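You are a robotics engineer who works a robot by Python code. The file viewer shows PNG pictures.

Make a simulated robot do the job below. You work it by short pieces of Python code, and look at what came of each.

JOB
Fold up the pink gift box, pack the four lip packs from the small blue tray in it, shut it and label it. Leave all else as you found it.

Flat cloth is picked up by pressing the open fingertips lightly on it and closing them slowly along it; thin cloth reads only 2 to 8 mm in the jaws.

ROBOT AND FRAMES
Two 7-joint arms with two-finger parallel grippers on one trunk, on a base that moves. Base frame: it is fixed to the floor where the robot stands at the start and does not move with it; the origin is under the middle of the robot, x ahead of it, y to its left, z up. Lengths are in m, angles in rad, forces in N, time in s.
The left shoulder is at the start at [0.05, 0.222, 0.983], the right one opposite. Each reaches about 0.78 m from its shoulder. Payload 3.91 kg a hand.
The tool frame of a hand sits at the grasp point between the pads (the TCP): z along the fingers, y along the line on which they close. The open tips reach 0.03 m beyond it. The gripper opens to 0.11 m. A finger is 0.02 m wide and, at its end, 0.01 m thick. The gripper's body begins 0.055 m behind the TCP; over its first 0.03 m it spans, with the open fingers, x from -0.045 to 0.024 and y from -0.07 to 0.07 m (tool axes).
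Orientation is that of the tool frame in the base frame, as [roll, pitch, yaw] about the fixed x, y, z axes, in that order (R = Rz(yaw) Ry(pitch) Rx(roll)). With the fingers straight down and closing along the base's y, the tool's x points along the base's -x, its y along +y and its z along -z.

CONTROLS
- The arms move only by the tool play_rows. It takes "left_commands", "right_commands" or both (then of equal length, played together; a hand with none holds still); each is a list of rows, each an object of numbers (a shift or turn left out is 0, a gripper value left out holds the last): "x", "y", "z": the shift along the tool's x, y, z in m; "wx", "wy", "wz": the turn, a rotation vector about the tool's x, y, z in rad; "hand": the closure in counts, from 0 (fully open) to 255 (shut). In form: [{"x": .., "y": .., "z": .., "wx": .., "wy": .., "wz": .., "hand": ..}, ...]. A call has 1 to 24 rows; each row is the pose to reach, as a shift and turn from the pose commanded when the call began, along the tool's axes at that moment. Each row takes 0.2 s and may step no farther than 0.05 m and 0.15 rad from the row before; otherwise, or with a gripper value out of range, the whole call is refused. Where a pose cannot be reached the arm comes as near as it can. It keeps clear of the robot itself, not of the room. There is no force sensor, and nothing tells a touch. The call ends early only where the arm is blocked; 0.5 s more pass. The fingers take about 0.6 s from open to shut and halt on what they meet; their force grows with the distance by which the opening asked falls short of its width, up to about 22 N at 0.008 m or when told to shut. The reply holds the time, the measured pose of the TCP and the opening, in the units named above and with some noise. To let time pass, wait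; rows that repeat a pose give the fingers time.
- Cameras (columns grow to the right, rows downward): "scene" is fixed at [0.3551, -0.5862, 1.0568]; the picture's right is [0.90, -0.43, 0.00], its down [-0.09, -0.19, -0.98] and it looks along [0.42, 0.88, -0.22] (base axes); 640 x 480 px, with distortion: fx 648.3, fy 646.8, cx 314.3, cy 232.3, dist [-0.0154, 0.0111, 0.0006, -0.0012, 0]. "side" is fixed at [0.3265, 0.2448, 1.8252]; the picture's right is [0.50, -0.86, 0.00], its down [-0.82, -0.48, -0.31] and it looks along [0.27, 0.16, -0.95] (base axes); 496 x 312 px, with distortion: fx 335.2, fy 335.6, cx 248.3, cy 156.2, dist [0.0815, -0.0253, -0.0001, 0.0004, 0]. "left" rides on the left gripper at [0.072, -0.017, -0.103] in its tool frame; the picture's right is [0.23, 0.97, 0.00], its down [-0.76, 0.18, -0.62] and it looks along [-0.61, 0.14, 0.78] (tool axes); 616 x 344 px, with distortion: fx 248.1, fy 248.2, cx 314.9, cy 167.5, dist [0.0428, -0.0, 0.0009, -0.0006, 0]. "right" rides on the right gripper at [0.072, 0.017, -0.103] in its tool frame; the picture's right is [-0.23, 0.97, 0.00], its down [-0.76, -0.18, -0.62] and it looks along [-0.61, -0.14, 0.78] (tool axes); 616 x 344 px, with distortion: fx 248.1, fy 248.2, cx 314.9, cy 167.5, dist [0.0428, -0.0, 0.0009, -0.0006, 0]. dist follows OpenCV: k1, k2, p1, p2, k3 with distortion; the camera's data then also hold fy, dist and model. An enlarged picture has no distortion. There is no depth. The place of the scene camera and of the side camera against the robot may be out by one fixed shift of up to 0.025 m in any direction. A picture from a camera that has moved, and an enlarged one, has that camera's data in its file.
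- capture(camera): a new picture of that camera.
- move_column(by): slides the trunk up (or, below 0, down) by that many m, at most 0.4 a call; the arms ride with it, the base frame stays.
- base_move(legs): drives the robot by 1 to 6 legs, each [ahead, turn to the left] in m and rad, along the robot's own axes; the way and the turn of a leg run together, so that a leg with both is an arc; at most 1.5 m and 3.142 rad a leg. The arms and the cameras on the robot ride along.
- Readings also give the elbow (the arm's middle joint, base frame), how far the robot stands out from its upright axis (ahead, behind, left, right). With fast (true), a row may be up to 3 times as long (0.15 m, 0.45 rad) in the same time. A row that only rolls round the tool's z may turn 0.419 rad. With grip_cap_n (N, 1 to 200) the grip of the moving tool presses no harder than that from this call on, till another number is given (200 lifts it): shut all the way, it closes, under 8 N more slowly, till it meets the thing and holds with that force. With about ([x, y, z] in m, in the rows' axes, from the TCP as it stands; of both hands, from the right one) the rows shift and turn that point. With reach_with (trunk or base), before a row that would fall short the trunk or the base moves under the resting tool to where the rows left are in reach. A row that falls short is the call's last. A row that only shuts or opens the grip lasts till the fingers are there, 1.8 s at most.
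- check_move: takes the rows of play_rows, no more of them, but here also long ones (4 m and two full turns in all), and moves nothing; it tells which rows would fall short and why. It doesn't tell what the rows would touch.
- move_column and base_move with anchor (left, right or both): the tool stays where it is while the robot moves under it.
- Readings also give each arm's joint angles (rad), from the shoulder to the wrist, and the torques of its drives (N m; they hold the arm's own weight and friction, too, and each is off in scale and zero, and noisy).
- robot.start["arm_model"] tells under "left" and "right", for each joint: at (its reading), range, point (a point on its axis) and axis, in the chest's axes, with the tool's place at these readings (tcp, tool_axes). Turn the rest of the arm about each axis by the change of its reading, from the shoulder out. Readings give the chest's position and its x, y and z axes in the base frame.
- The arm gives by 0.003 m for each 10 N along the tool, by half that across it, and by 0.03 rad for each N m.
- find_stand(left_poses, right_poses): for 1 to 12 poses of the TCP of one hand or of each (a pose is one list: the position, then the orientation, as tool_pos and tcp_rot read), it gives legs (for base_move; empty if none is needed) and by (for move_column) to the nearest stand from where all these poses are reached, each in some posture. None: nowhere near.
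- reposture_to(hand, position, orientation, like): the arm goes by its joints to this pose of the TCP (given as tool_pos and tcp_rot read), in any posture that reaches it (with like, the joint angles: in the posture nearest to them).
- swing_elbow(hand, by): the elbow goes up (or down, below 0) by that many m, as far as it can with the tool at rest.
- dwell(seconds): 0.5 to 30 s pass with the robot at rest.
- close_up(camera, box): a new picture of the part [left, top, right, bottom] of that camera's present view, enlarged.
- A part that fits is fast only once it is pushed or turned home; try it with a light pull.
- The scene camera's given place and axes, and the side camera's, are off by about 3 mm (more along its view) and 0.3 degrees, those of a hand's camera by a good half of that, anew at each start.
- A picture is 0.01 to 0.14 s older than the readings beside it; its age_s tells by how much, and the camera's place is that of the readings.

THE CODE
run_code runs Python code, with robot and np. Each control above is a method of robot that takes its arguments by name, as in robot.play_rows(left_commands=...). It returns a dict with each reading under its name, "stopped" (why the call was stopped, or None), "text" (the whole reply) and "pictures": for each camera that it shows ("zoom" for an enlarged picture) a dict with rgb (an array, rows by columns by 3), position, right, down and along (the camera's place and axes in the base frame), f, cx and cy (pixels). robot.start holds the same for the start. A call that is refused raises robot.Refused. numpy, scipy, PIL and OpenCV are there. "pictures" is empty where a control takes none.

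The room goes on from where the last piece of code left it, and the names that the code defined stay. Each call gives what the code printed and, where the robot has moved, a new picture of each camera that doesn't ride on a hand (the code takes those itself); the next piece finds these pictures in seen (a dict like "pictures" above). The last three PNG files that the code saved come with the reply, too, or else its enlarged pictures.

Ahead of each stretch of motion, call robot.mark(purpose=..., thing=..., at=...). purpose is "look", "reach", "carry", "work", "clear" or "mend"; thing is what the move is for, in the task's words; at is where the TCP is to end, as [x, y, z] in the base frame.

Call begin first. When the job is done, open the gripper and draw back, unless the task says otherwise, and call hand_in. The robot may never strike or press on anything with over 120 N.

Request:
begin()

```text
The code runs in /workdir/runs/start0.
time_s: 0.0
left_tool_pos: [0.3759, 0.3075, 0.9277]
left_tcp_rot: [-3.141, 0.0, 3.14]
left_grip_width: 0.1099
left_joint angles: [1.571, 1.145, -1.098, 1.941, 1.754, -2.011, 0.838]
left_joint torques: [10.2, 0.03, 5.24, -0.71, -0.05, 0.03, 0.11]
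left_elbow: [0.192, 0.4855, 0.9919]
right_tool_pos: [0.4019, -0.0429, 1.0023]
right_tcp_rot: [3.141, 0.001, 3.141]
right_grip_width: 0.11
right_joint angles: [1.833, 0.297, -1.201, 1.552, -1.304, 2.011, -1.782]
right_joint torques: [8.62, 1.77, 4.83, -1.42, -0.22, -0.06, -0.2]
right_elbow: [0.3289, -0.2919, 1.0662]
trunk travel left (down, up): [-0.225, 0.257]
robot x, y, heading: [0.0004, -0.0006, -0.0]
stands out: [0.446, 0.293, 0.555, 0.359]
chest position: [0.0005, 0.0001, 0.9835]
chest axes: [[1.0, 0.0, 0.0], [0.0, 1.0, 0.0], [0.0, 0.0, 1.0]]
at 0 s; pictures: scene, side
```

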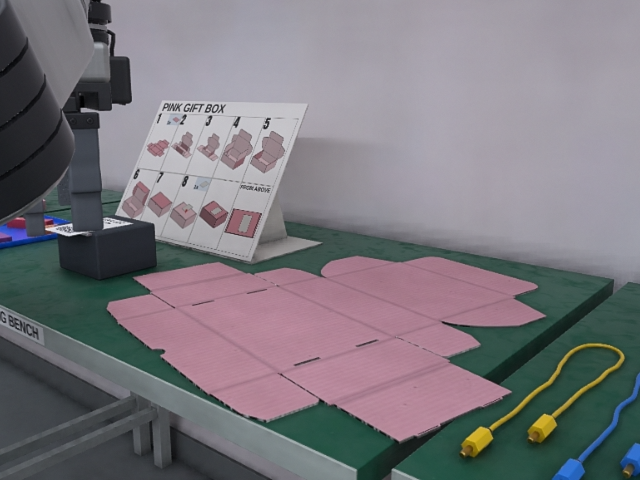

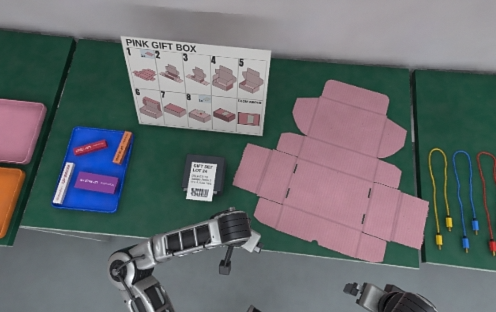

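```python
from PIL import Image
import cv2, json
print(robot.start.keys())
print(robot.start['arm_model'])
def save(p,name): Image.fromarray(p['rgb']).save(name)
r=robot.close_up(camera='scene',box=[110,90,320,270]); print(r['text']); save(r['pictures']['zoom'],'a.png')
r=robot.close_up(camera='side',box=[115,30,280,140]); save(r['pictures']['zoom'],'b.png')
r=robot.close_up(camera='side',box=[220,65,440,275]); save(r['pictures']['zoom'],'c.png')
print({k:v for k,v in r['pictures']['zoom'].items() if k!='rgb'}, r['pictures']['zoom']['rgb'].shape)
```

```text
dict_keys(['stopped', 'text', 'time_s', 'left_tool_pos', 'left_tcp_rot', 'left_grip_width', 'left_joint angles', 'left_joint torques', 'left_elbow', 'right_tool_pos', 'right_tcp_rot', 'right_grip_width', 'right_joint angles', 'right_joint torques', 'right_elbow', 'trunk travel left (down, up)', 'robot x, y, heading', 'stands out', 'chest position', 'chest axes', 'pictures', 'arm_model'])
{'left': {'at': [1.5708, 1.14476, -1.09711, 1.94116, 1.75423, -2.0101, 0.83758], 'range': [[-1.15192, 2.96706], [-0.40143, 2.56563], [-2.56563, 2.56563], [0.03491, 2.51327], [-2.86234, 2.86234], [-2.00713, 2.00713], [-3.00197, 3.00197]], 'point': [[0.05, 0.1578, 0.0], [0.05, 0.2222, 0.0], [0.0869, 0.3035, 0.0], [0.1892, 0.4859, 0.0091], [0.2586, 0.4382, 0.0516], [0.3772, 0.3065, 0.1349], [0.3772, 0.3065, 0.0799]], 'axis': [[0.0, -1.0, 0.0], [-0.0001, 0.0, 1.0], [-0.4133, -0.9106, 0.0], [0.4154, -0.1885, -0.8899], [-0.6058, 0.6725, -0.4252], [-0.743, -0.6693, 0.0], [0.0, 0.0, 1.0]], 'slides': [False, False, False, False, False, False, False], 'tcp': [0.3772, 0.3065, -0.0551], 'tool_axes': [[-1.0, 0.0, 0.0], [0.0, 1.0, 0.0], [0.0, 0.0, -1.0]]}, 'right': {'at': [1.83172, 0.29758, -1.20026, 1.55073, -1.30446, 2.00992, -1.78146], 'range':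 [[-1.15192, 2.96706], [-0.40143, 2.56563], [-2.56563, 2.56563], [0.03491, 2.51327], [-2.86234, 2.86234], [-2.00713, 2.00713], [-3.00197, 3.00197]], 'point': [[0.05, -0.1578, 0.0], [0.05, -0.2222, 0.0], [0.1325, -0.2484, 0.022], [0.3283, -0.2917, 0.0818], [0.3641, -0.2163, 0.1258], [0.4012, -0.043, 0.209], [0.4012, -0.043, 0.154]], 'axis': [[0.0, -1.0, 0.0], [0.258, 0.0, -0.9662], [0.9237, -0.2932, 0.2466], [-0.343, -0.3462, 0.8732], [0.1891, 0.8851, 0.4252], [-0.9779, 0.2089, 0.0], [0.0, 0.0, -1.0]], 'slides': [False, False, False, False, False, False, False], 'tcp': [0.4012, -0.043, 0.019], 'tool_axes': [[-1.0, -0.0001, 0.0], [-0.0001, 1.0, 0.0], [0.0, 0.0, -1.0]]}}
2.66 times; it has an f, cx and cy of its own
{'position': array([0.3265, 0.2448, 1.8252]), 'right': array([ 0.5022, -0.8647,  0.    ]), 'down': array([-0.8216, -0.4772, -0.3118]), 'along': array([ 0.2696,  0.1566, -0.9501]), 'f': 502.2, 'cx': 128.8, 'cy': 135.4, 'age_s': 0.101} (312, 496, 3)
at 0 s; pictures: a.png, b.png, c.png
```

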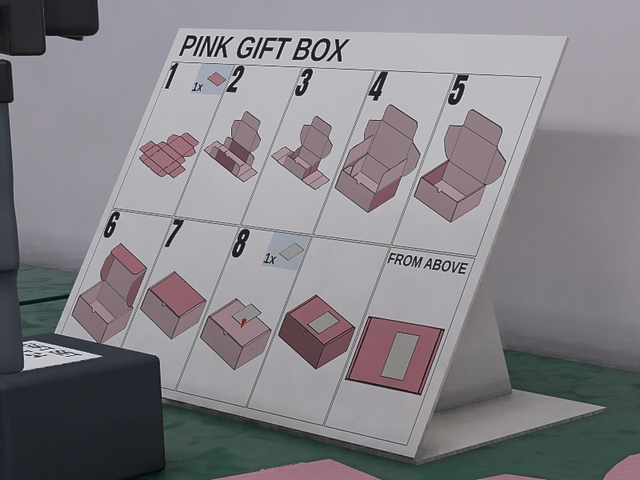

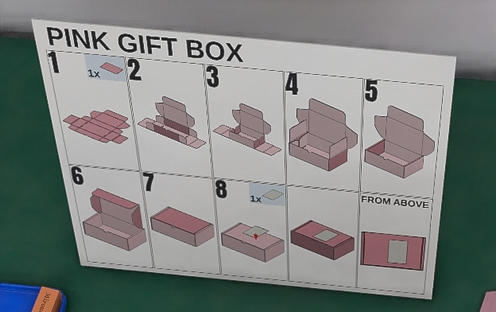

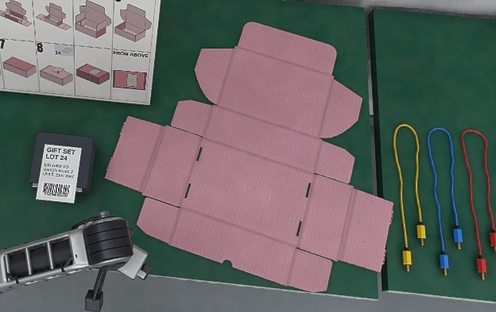

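```python
def zoom(cam,box,name=None,scale=1.5):
    r=robot.close_up(camera=cam,box=box); p=r['pictures']['zoom']
    if name:
        im=Image.fromarray(p['rgb']); 
        if scale!=1: im=im.resize((int(im.width*scale),int(im.height*scale)),Image.LANCZOS)
        im.save(name)
    return p
zoom('scene',[140,110,230,178],'a.png',2)
zoom('scene',[210,115,300,183],'b.png',2)
zoom('scene',[120,165,215,236],'c.png',2)
```

```text
at 0 s; pictures: a.png, b.png, c.png
```

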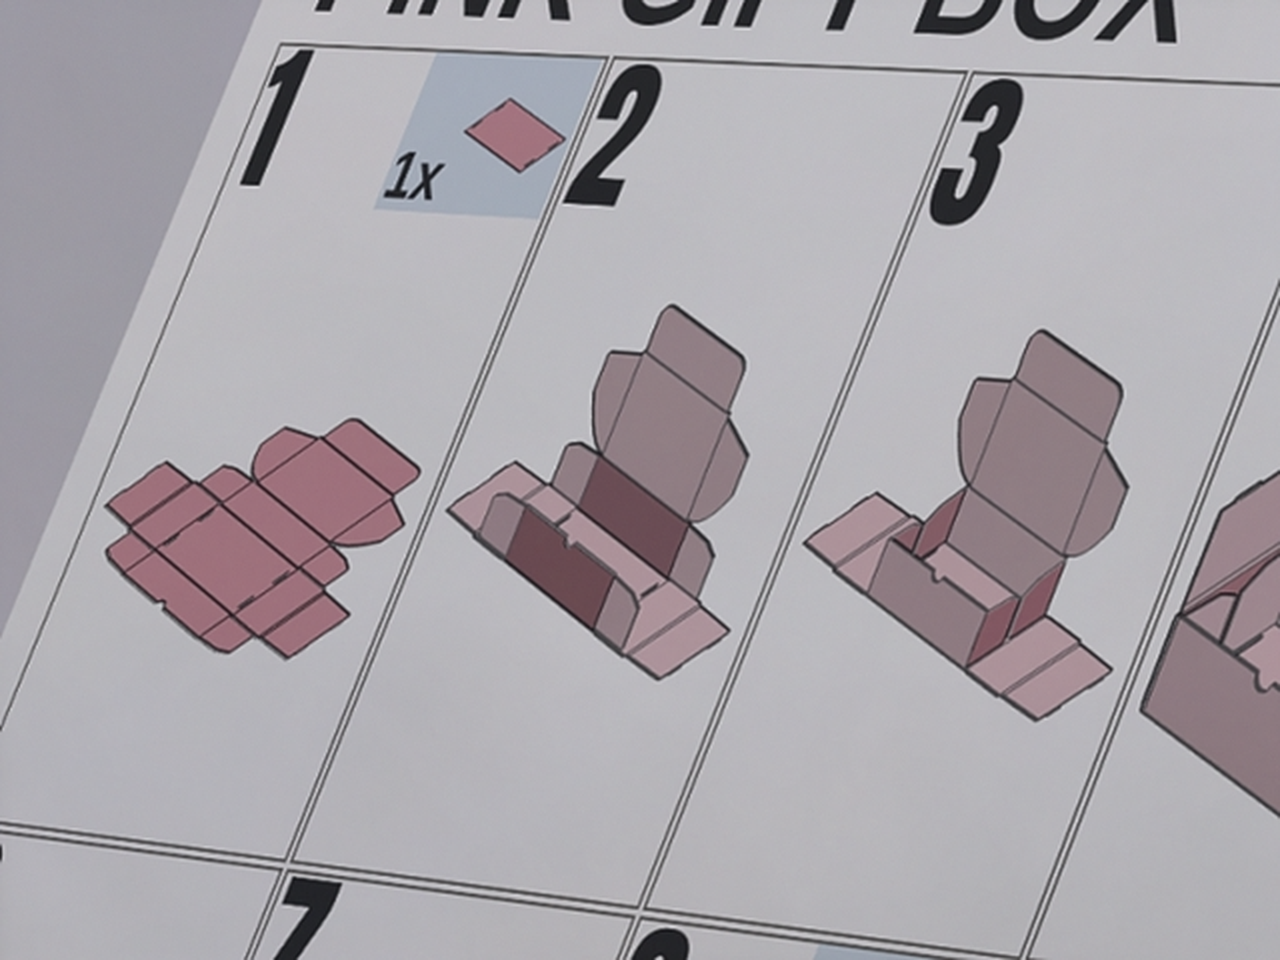

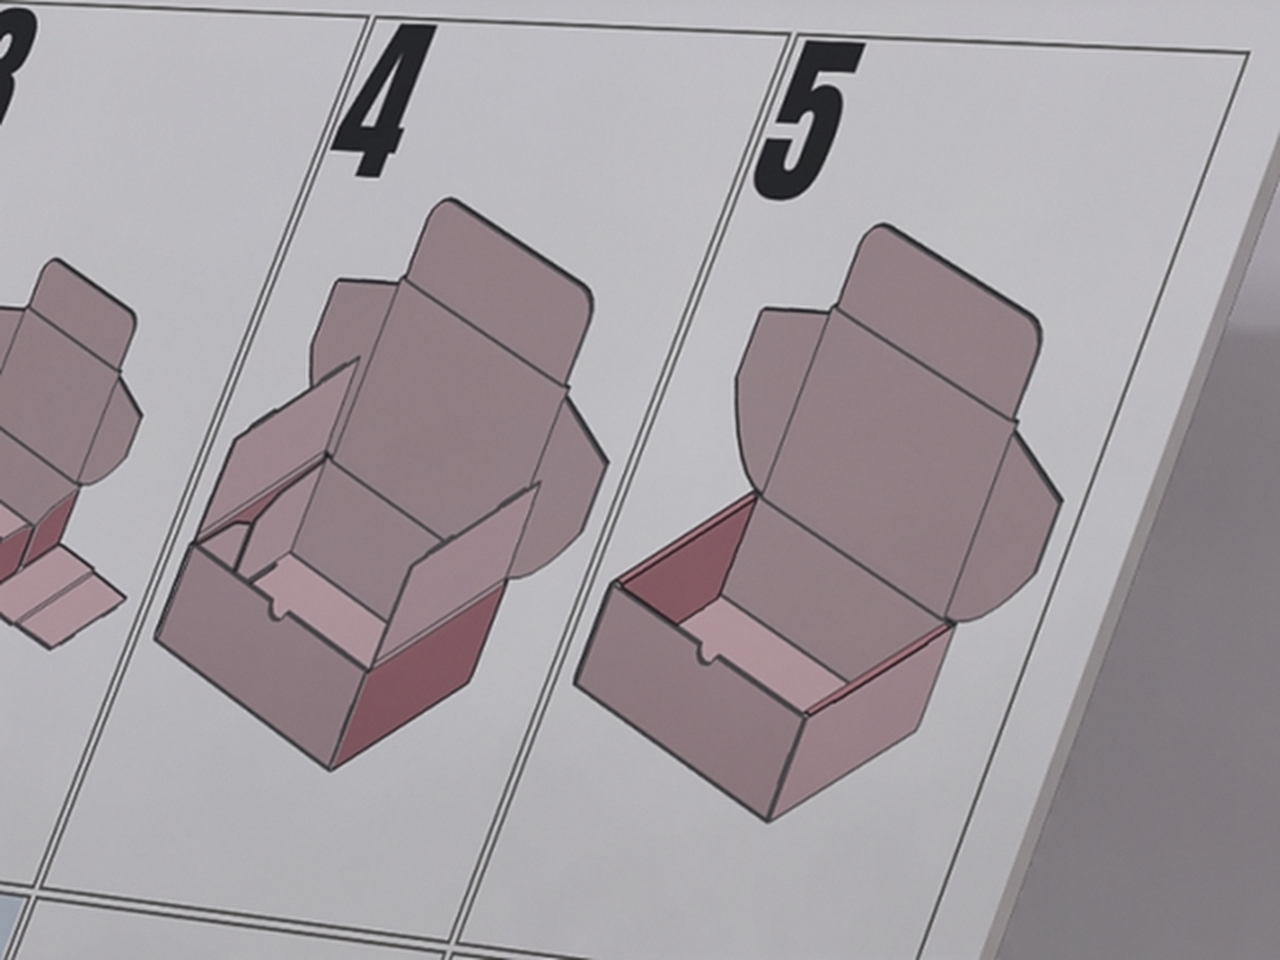

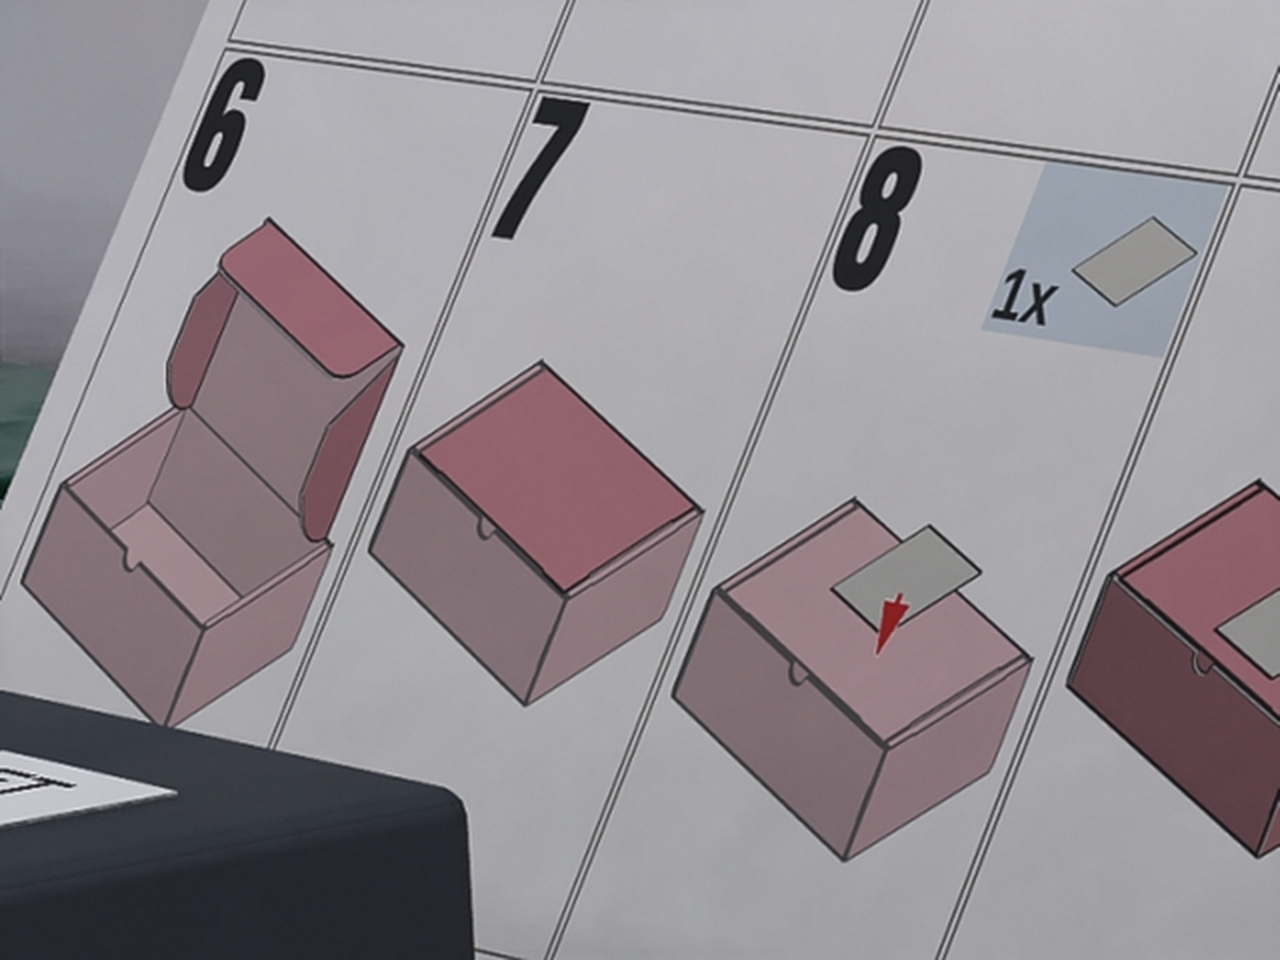

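```python
zoom('scene',[95,240,345,430],'a.png',2)
zoom('scene',[280,240,560,450],'b.png',2)
zoom('side',[40,115,240,225],'c.png',2.5)
```

```text
at 0 s; pictures: a.png, b.png, c.png
```

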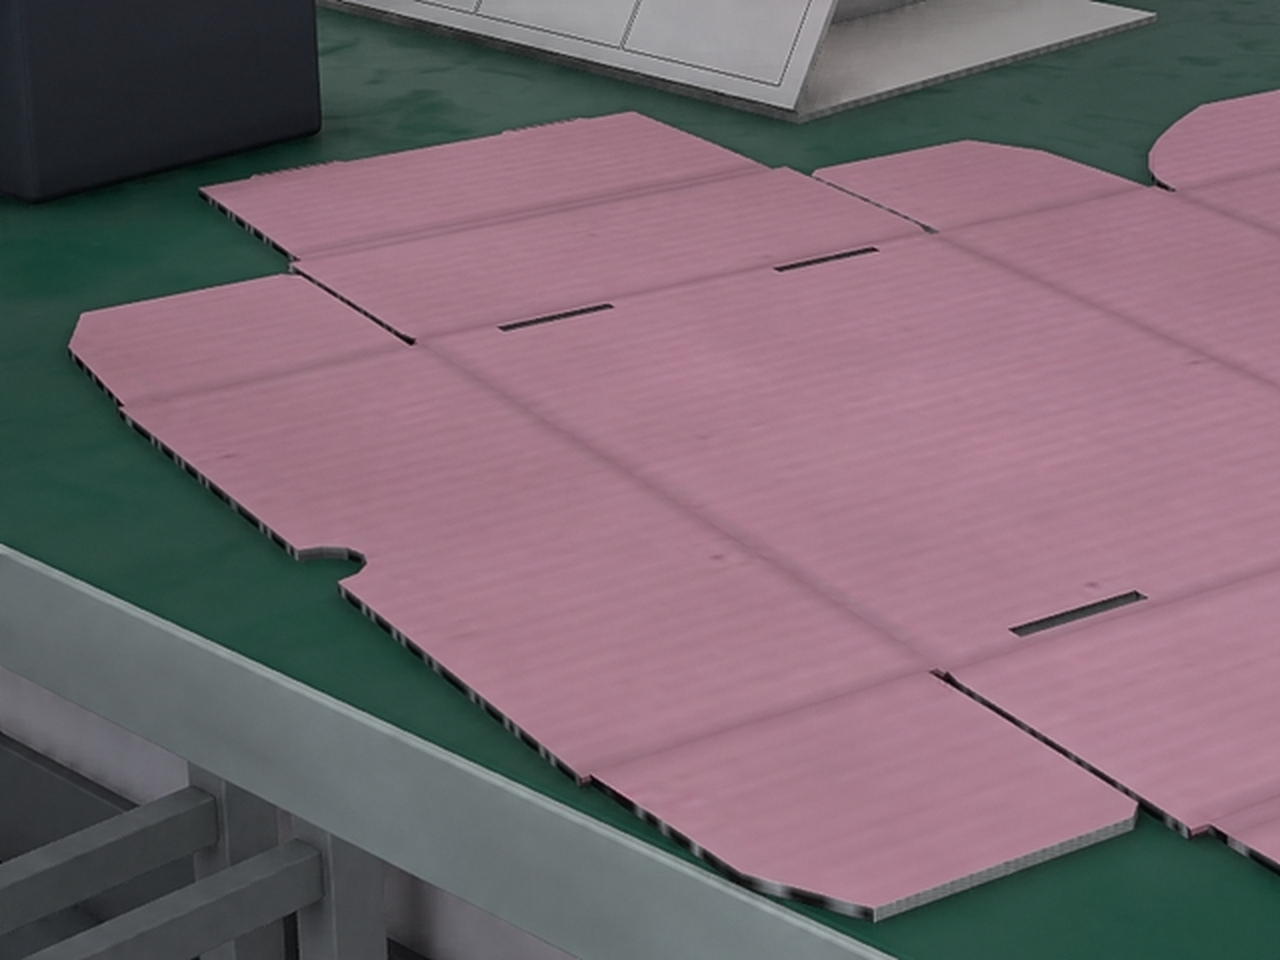

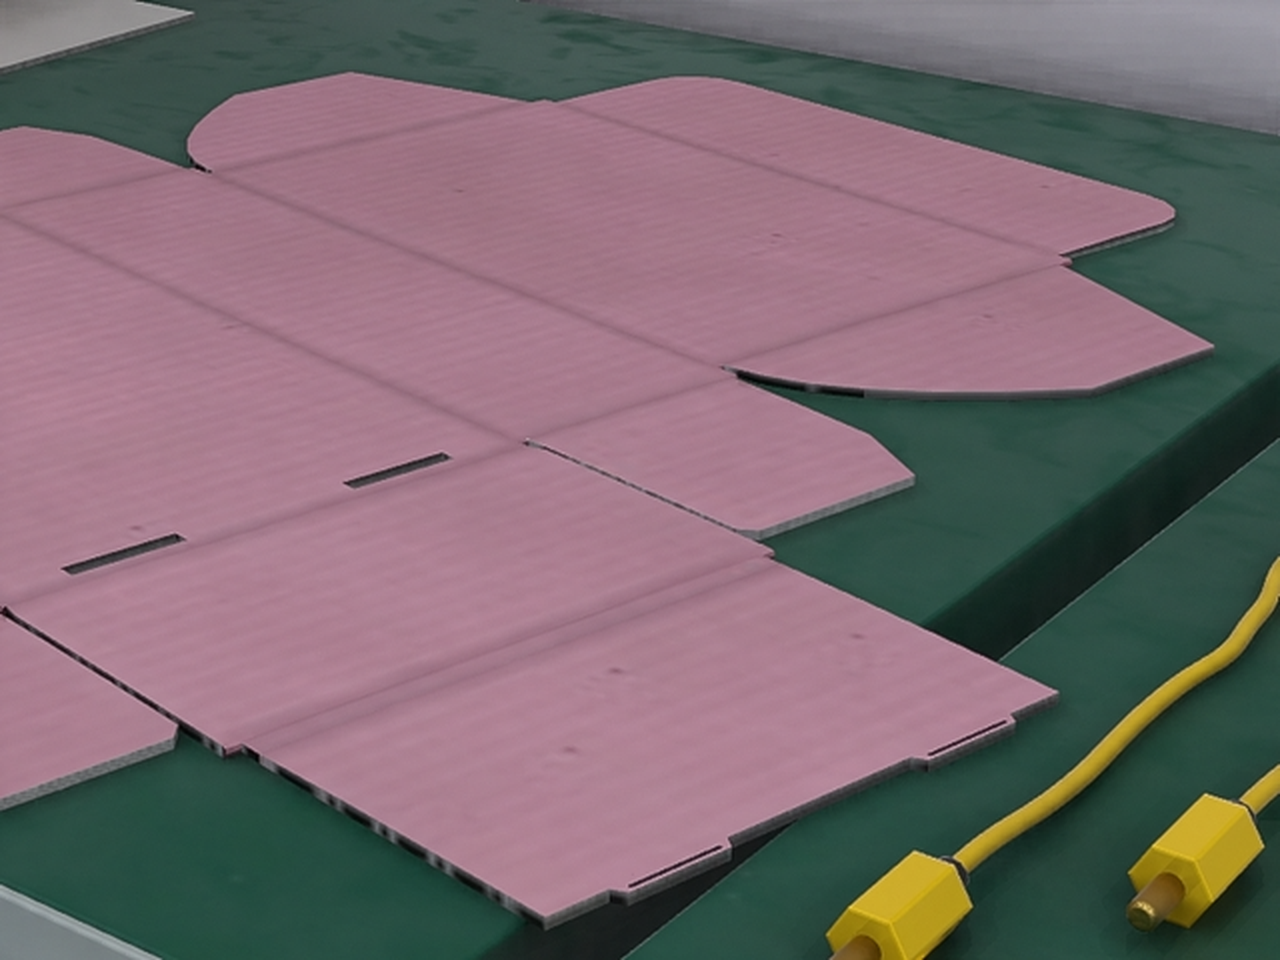

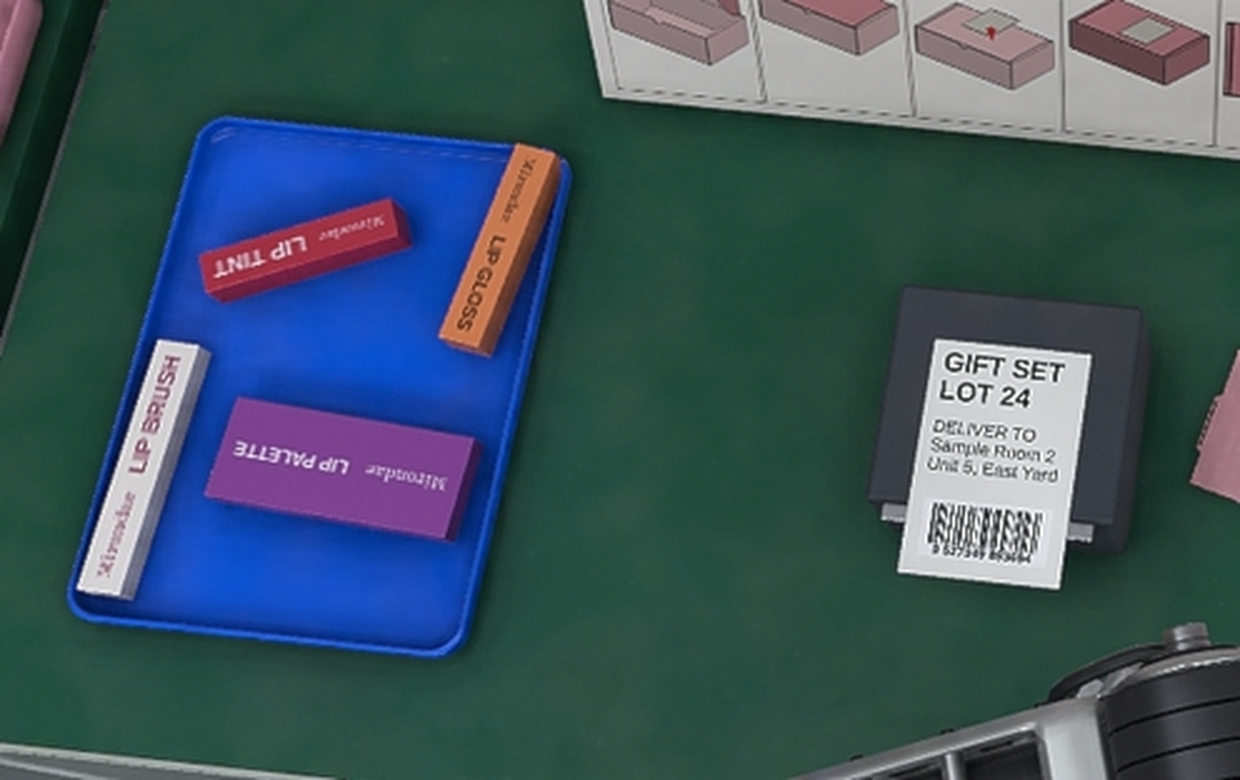

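```python
def cap(cam,name=None,scale=2):
    r=robot.capture(camera=cam); p=r['pictures'][cam]
    if name:
        im=Image.fromarray(p['rgb']); im=im.resize((int(im.width*scale),int(im.height*scale)),Image.LANCZOS); im.save(name)
    return p
pl0=cap('left','a.png'); pr0=cap('right','b.png')
print({k:v for k,v in pl0.items() if k!='rgb'})
print({k:v for k,v in pr0.items() if k!='rgb'})
zoom('side',[190,85,270,135],'c.png',2.5)
```

```text
{'position': array([0.3043, 0.291 , 1.0294]), 'right': array([-2.271e-01,  9.739e-01, -1.000e-04]), 'down': array([0.7617, 0.1776, 0.6231]), 'along': array([ 0.6068,  0.1414, -0.7822]), 'f': 248.1, 'cx': 314.9, 'cy': 167.5, 'fy': 248.2, 'dist': array([ 0.0428, -0.    ,  0.0009, -0.0006,  0.    ]), 'model': 'radial', 'age_s': 0.09}
{'position': array([ 0.3287, -0.0261,  1.1055]), 'right': array([ 2.276e-01,  9.738e-01, -4.000e-04]), 'down': array([ 0.762 , -0.1779,  0.6227]), 'along': array([ 0.6062, -0.1421, -0.7825]), 'f': 248.1, 'cx': 314.9, 'cy': 167.5, 'fy': 248.2, 'dist': array([ 0.0428, -0.    ,  0.0009, -0.0006,  0.    ]), 'model': 'radial', 'age_s': 0.088}
at 0 s; pictures: a.png, b.png, c.png
```

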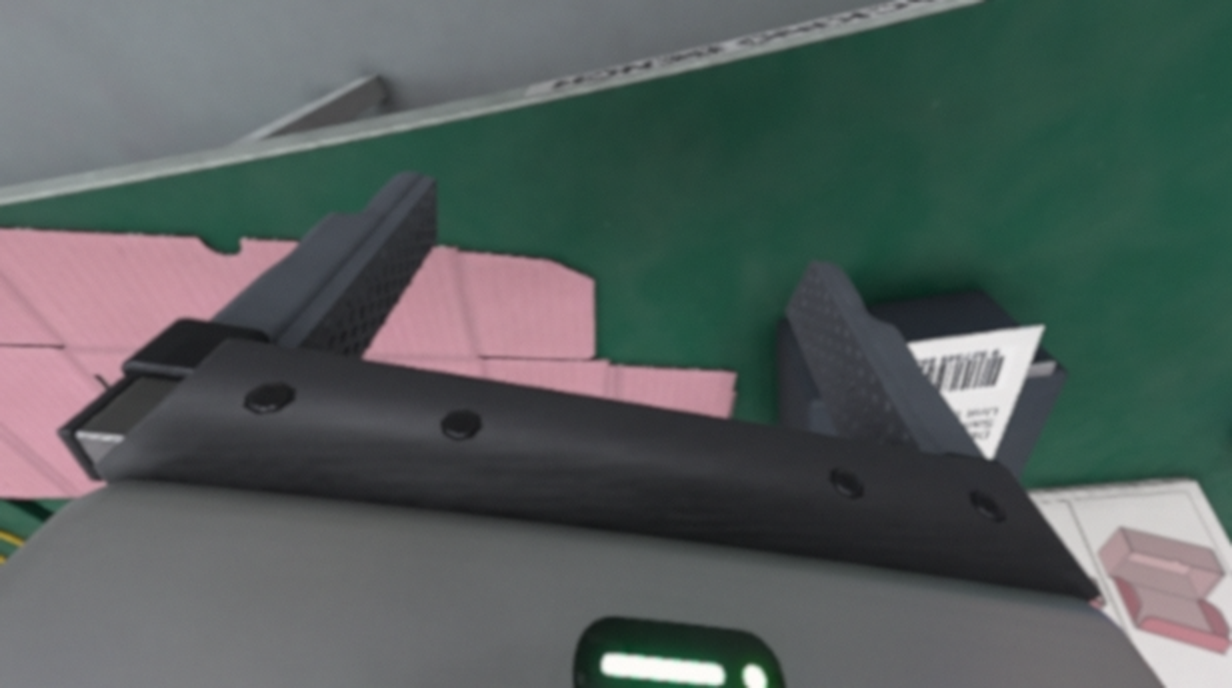

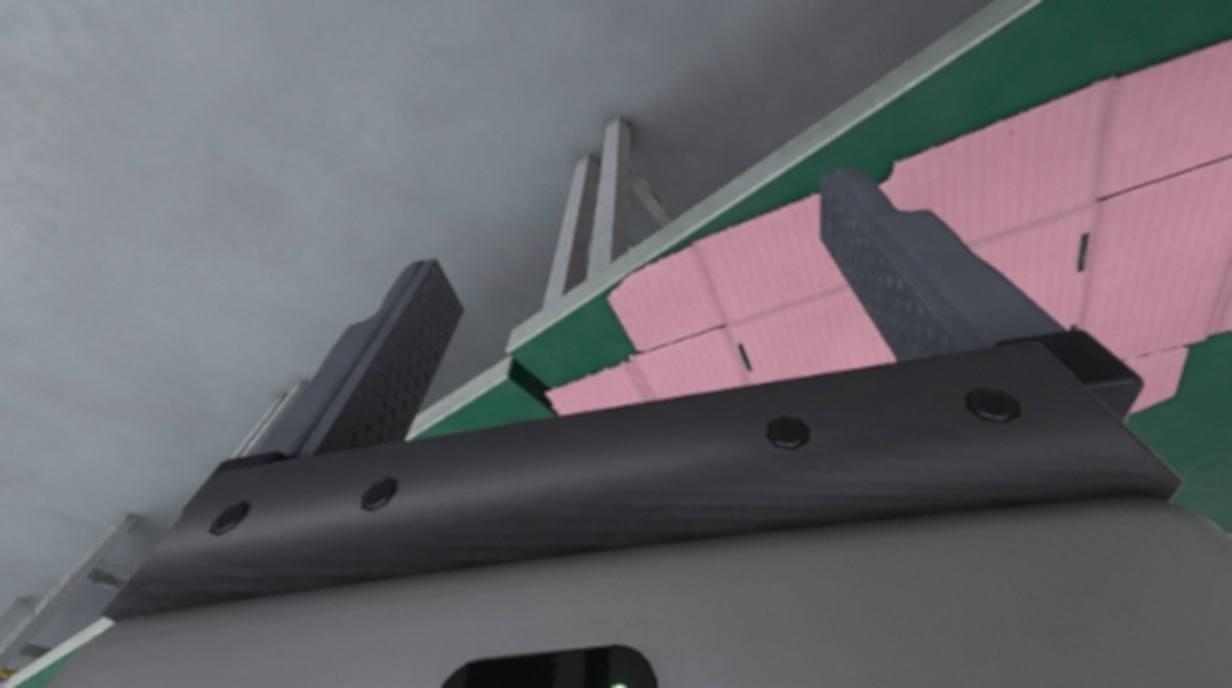

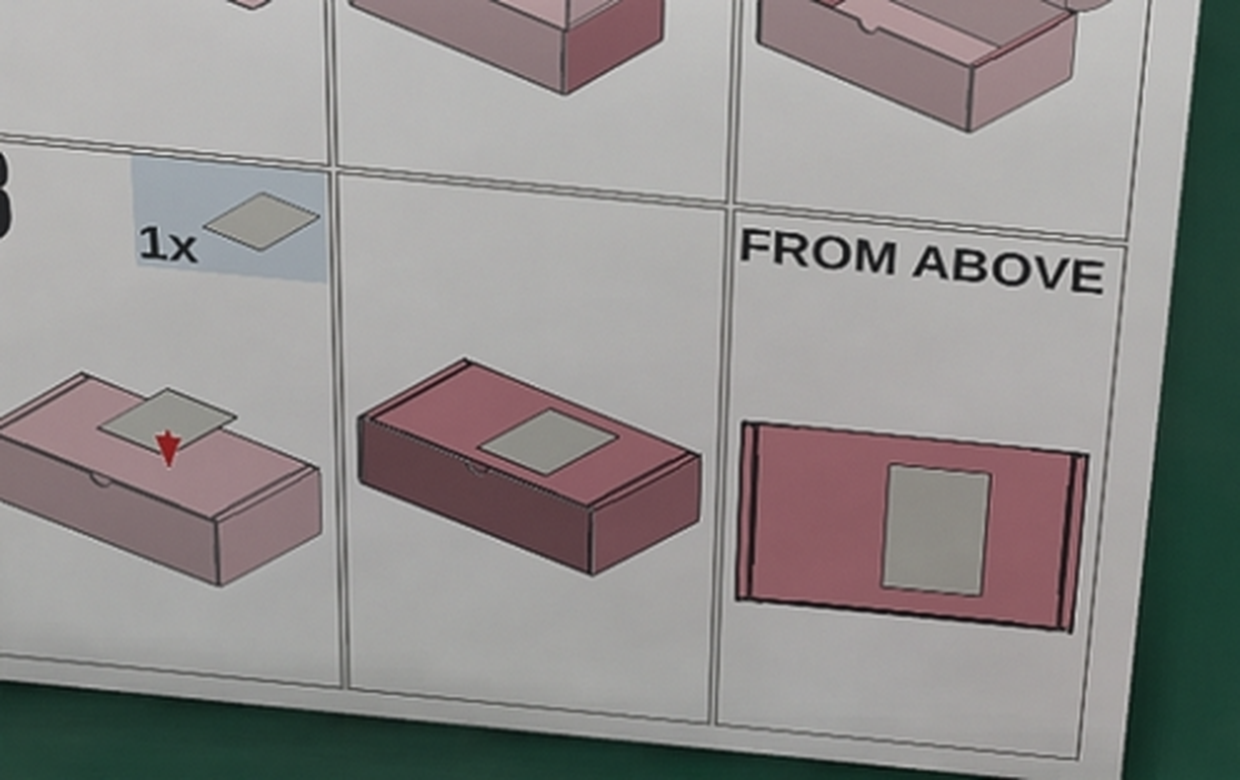

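```python
from scipy.spatial.transform import Rotation as Rot
from scipy.optimize import least_squares
np.set_printoptions(precision=4,suppress=True,linewidth=150)
OFF={'scene':np.zeros(3),'side':np.zeros(3)}
def camR(p):
    R=np.array([p['right'],p['down'],p['along']],float).T
    U,S,Vt=np.linalg.svd(R); return U@Vt
def ray(p,u,v):
    fy=p.get('fy',p['f'])
    if p.get('dist') is not None:
        K=np.array([[p['f'],0,p['cx']],[0,fy,p['cy']],[0,0,1]])
        x,y=cv2.undistortPoints(np.array([[[u,v]]],float),K,np.array(p['dist'],float))[0,0]
    else: x,y=(u-p['cx'])/p['f'],(v-p['cy'])/fy
    d=camR(p)@np.array([x,y,1.]); return np.array(p['position'],float)+p.get('off',0), d/np.linalg.norm(d)
def proj(p,X):
    X=np.atleast_2d(np.array(X,float)); Xc=(X-(np.array(p['position'])+p.get('off',0)))@camR(p)
    fy=p.get('fy',p['f'])
    x,y=Xc[:,0]/Xc[:,2],Xc[:,1]/Xc[:,2]
    if p.get('dist') is not None:
        k1,k2,p1,p2,k3=p['dist']; r2=x*x+y*y; c=1+k1*r2+k2*r2**2+k3*r2**3
        x,y=x*c+2*p1*x*y+p2*(r2+2*x*x), y*c+p1*(r2+2*y*y)+2*p2*x*y
    return np.stack([p['f']*x+p['cx'],fy*y+p['cy']],1)
def onz(p,u,v,z):
    o,d=ray(p,u,v); return o+d*(z-o[2])/d[2]
def tri(obs):
    A=np.zeros((3,3));b=np.zeros(3);rs=[ray(*o) for o in obs]
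    for o,d in rs: M=np.eye(3)-np.outer(d,d);A+=M;b+=M@o
    X=np.linalg.solve(A,b)
    return X,[np.linalg.norm((np.eye(3)-np.outer(d,d))@(X-o)) for o,d in rs]
def ortho(ps,x0,x1,y0,y1,z,res=0.0005):
    # picture: up = +x, left = +y
    xs=np.arange(x1,x0,-res); ys=np.arange(y1,y0,-res)
    Y,X=np.meshgrid(ys,xs); P=np.stack([X.ravel(),Y.ravel(),np.full(X.size,z)],1)
    out=np.zeros((len(xs),len(ys),3),np.uint8)
    for p in ps:
        uv=proj(p,P).astype(np.float32); u=uv[:,0].reshape(X.shape); v=uv[:,1].reshape(X.shape)
        im=cv2.remap(p['rgb'],u,v,cv2.INTER_CUBIC)
        h,w=p['rgb'].shape[:2]; m=(u>1)&(u<w-2)&(v>1)&(v<h-2)
        out[m]=im[m]
    return out
S0=robot.start['pictures']
zs1=zoom('scene',[95,240,345,430]); zs2=zoom('scene',[280,240,560,450])
zt=zoom('side',[220,65,440,275])
# approximate triangulation from side & scene
print(tri([(zs1,1078/2,612/2),(zt,299,228)]))
print(tri([(zs1,555/2,317/2),(zt,187,190)]))
print(tri([(zs1,826/2,259/2),(zt,199,153)]))
print(tri([(zs2,398/2,470/2),(zt,309,190)]))
print(tri([(zs1,555/2,317/2),(pr0,1084/2,251/2)]))
print(tri([(zs1,1078/2,612/2),(pr0,744/2,356/2)]))
```

```text
(array([0.6301, 0.009 , 0.7681]), [np.float64(0.001097353063326783), np.float64(0.0010973530633269562)])
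(array([0.5838, 0.2494, 0.7682]), [np.float64(0.0010863818139373322), np.float64(0.001086381813937453)])
(array([0.6693, 0.2655, 0.7685]), [np.float64(0.000789435801459279), np.float64(0.0007894358014593831)])
(array([0.7143, 0.0238, 0.7689]), [np.float64(0.0008481620110522133), np.float64(0.0008481620110520451)])
(array([0.5894, 0.2616, 0.7651]), [np.float64(0.0014541458435166222), np.float64(0.0014541458435167257)])
(array([0.6316, 0.0066, 0.7708]), [np.float64(0.002010711511022473), np.float64(0.002010711511022609)])
at 0 s; pictures: 014_zoom.png, 015_zoom.png, 016_zoom.png
```

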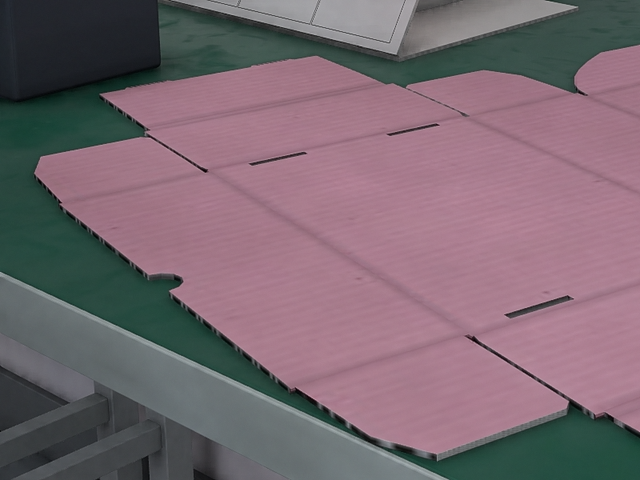

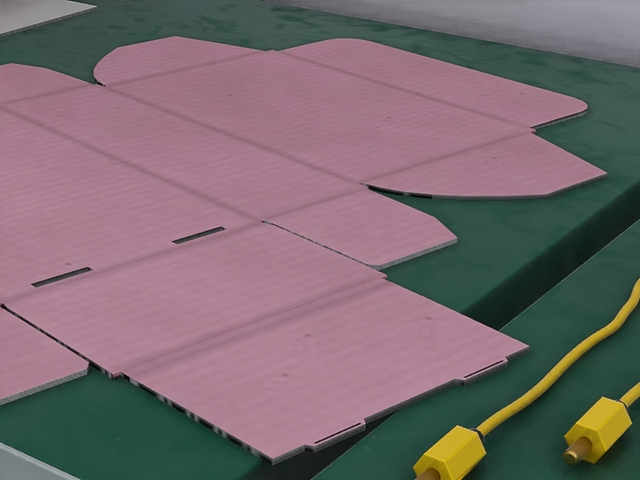

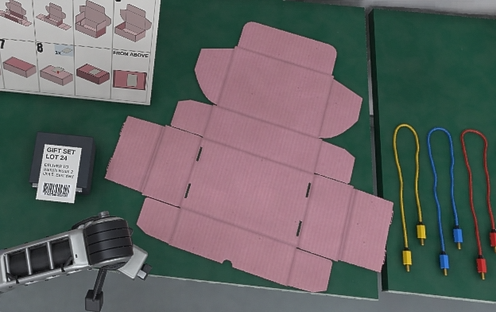

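```python
def tiles(cam,box,w,h,ov=0.85):
    ps=[]; x=box[0]
    while True:
        y=box[1]
        while True:
            W,H=(496,312) if cam=='side' else (640,480)
            x0=min(x,W-w); y0=min(y,H-h)
            ps.append(zoom(cam,[int(x0),int(y0),int(x0+w),int(y0+h)]))
            if y+h>=box[3]: break
            y+=h*ov
        if x+w>=box[2]: break
        x+=w*ov
    return ps
T_side=tiles('side',[225,70,440,275],100,63)
print(len(T_side))
im=ortho(T_side,0.45,1.08,-0.22,0.47,0.768,0.0005)
Image.fromarray(im).save('a.png'); print(im.shape)
T_scene=tiles('scene',[100,250,550,450],160,120)
im2=ortho(T_scene,0.45,1.08,-0.22,0.47,0.768,0.0005)
Image.fromarray(im2).save('b.png')
```

```text
12
(1261, 1380, 3)
at 0 s; pictures: a.png, b.png
```

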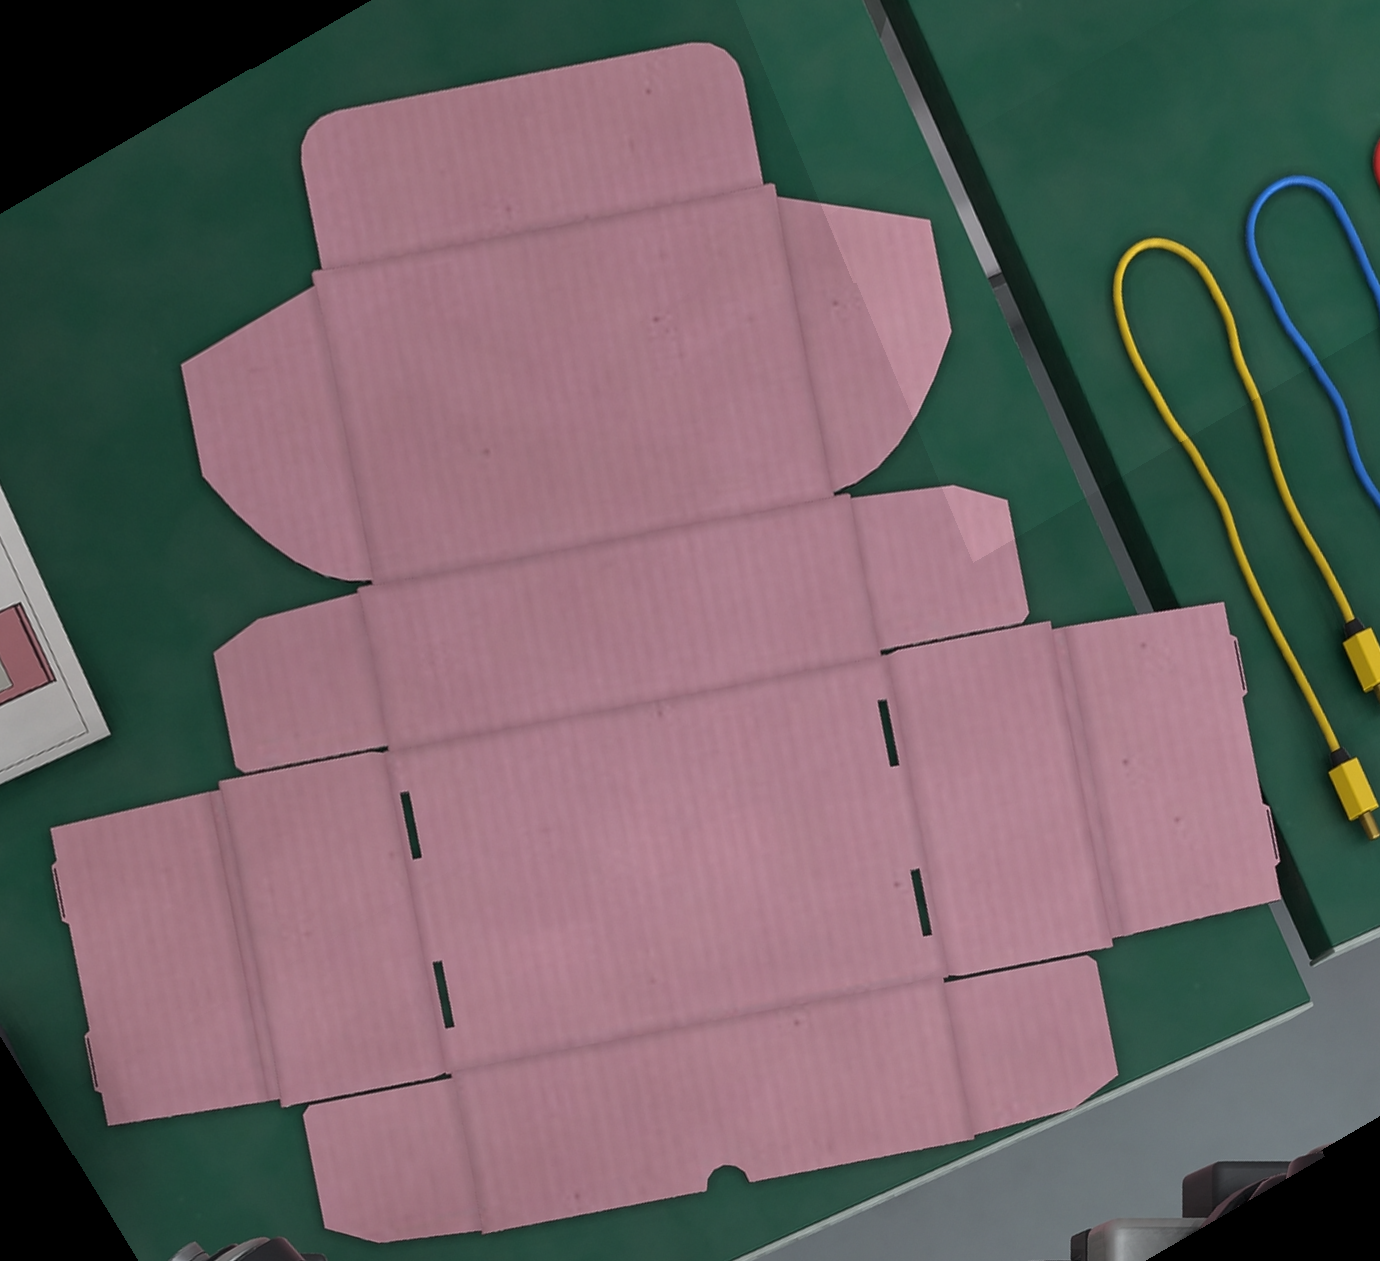

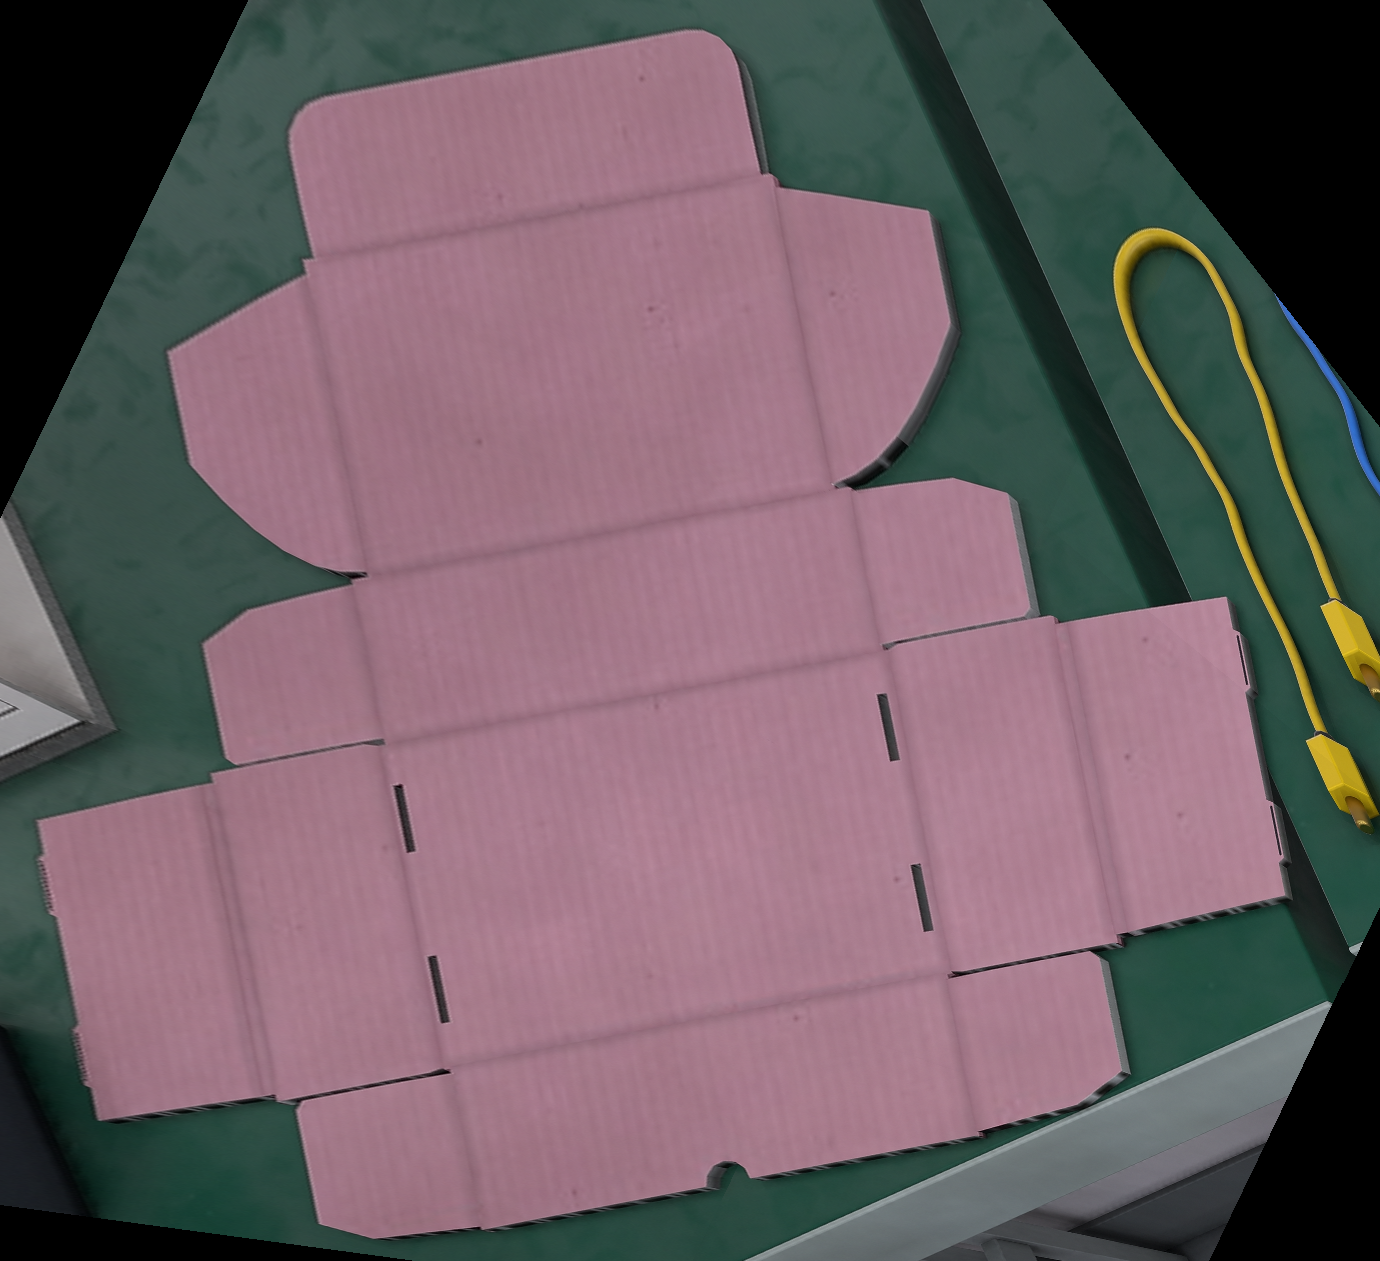

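```python
def orthoF(ps,C,yaw,u0,u1,v0,v1,z,res=0.0005,grid=None):
    us=np.arange(u1,u0,-res); vs=np.arange(v1,v0,-res)
    V,U=np.meshgrid(vs,us); c,s=np.cos(yaw),np.sin(yaw)
    P=np.stack([(C[0]+c*U-s*V).ravel(),(C[1]+s*U+c*V).ravel(),np.full(U.size,z)],1)
    out=np.zeros(U.shape+(3,),np.uint8)
    for p in ps:
        uv=proj(p,P).astype(np.float32); u=uv[:,0].reshape(U.shape); v=uv[:,1].reshape(U.shape)
        im=cv2.remap(p['rgb'],u,v,cv2.INTER_CUBIC)
        front=((P-p['position'])@np.array(p['along'])>0.02).reshape(U.shape)
        h,w=p['rgb'].shape[:2]; m=(u>1)&(u<w-2)&(v>1)&(v<h-2)&front
        out[m]=im[m]
    return out
def px2(xp,yp): return np.array([1.08-yp*0.0005,0.47-xp*0.0005])
sl=np.array([px2(411,825),px2(444,994),px2(889,733),px2(921,902)])
C0=sl.mean(0); d=(sl[0]+sl[1]-sl[2]-sl[3])/2; yaw0=np.arctan2(d[1],d[0])-np.pi/2
print(C0,np.degrees(yaw0),np.linalg.norm(d))
im=orthoF(T_side,C0,yaw0,-0.2,0.42,-0.33,0.33,0.768)
Image.fromarray(im).save('a.png')   # centre at px (660, 840)
HR=[zoom('right',[290,10,616,200]),]
HL=[zoom('left',[0,80,380,290]),]
Image.fromarray(orthoF(HR,C0,yaw0,-0.2,0.1,-0.33,0.33,0.768)).save('b.png')
Image.fromarray(orthoF(HL,C0,yaw0,-0.2,0.1,-0.33,0.33,0.768)).save('c.png')
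```

```text
[0.6482 0.1369] 10.905552763187648 0.24314103417564054
at 0 s; pictures: a.png, b.png, c.png
```

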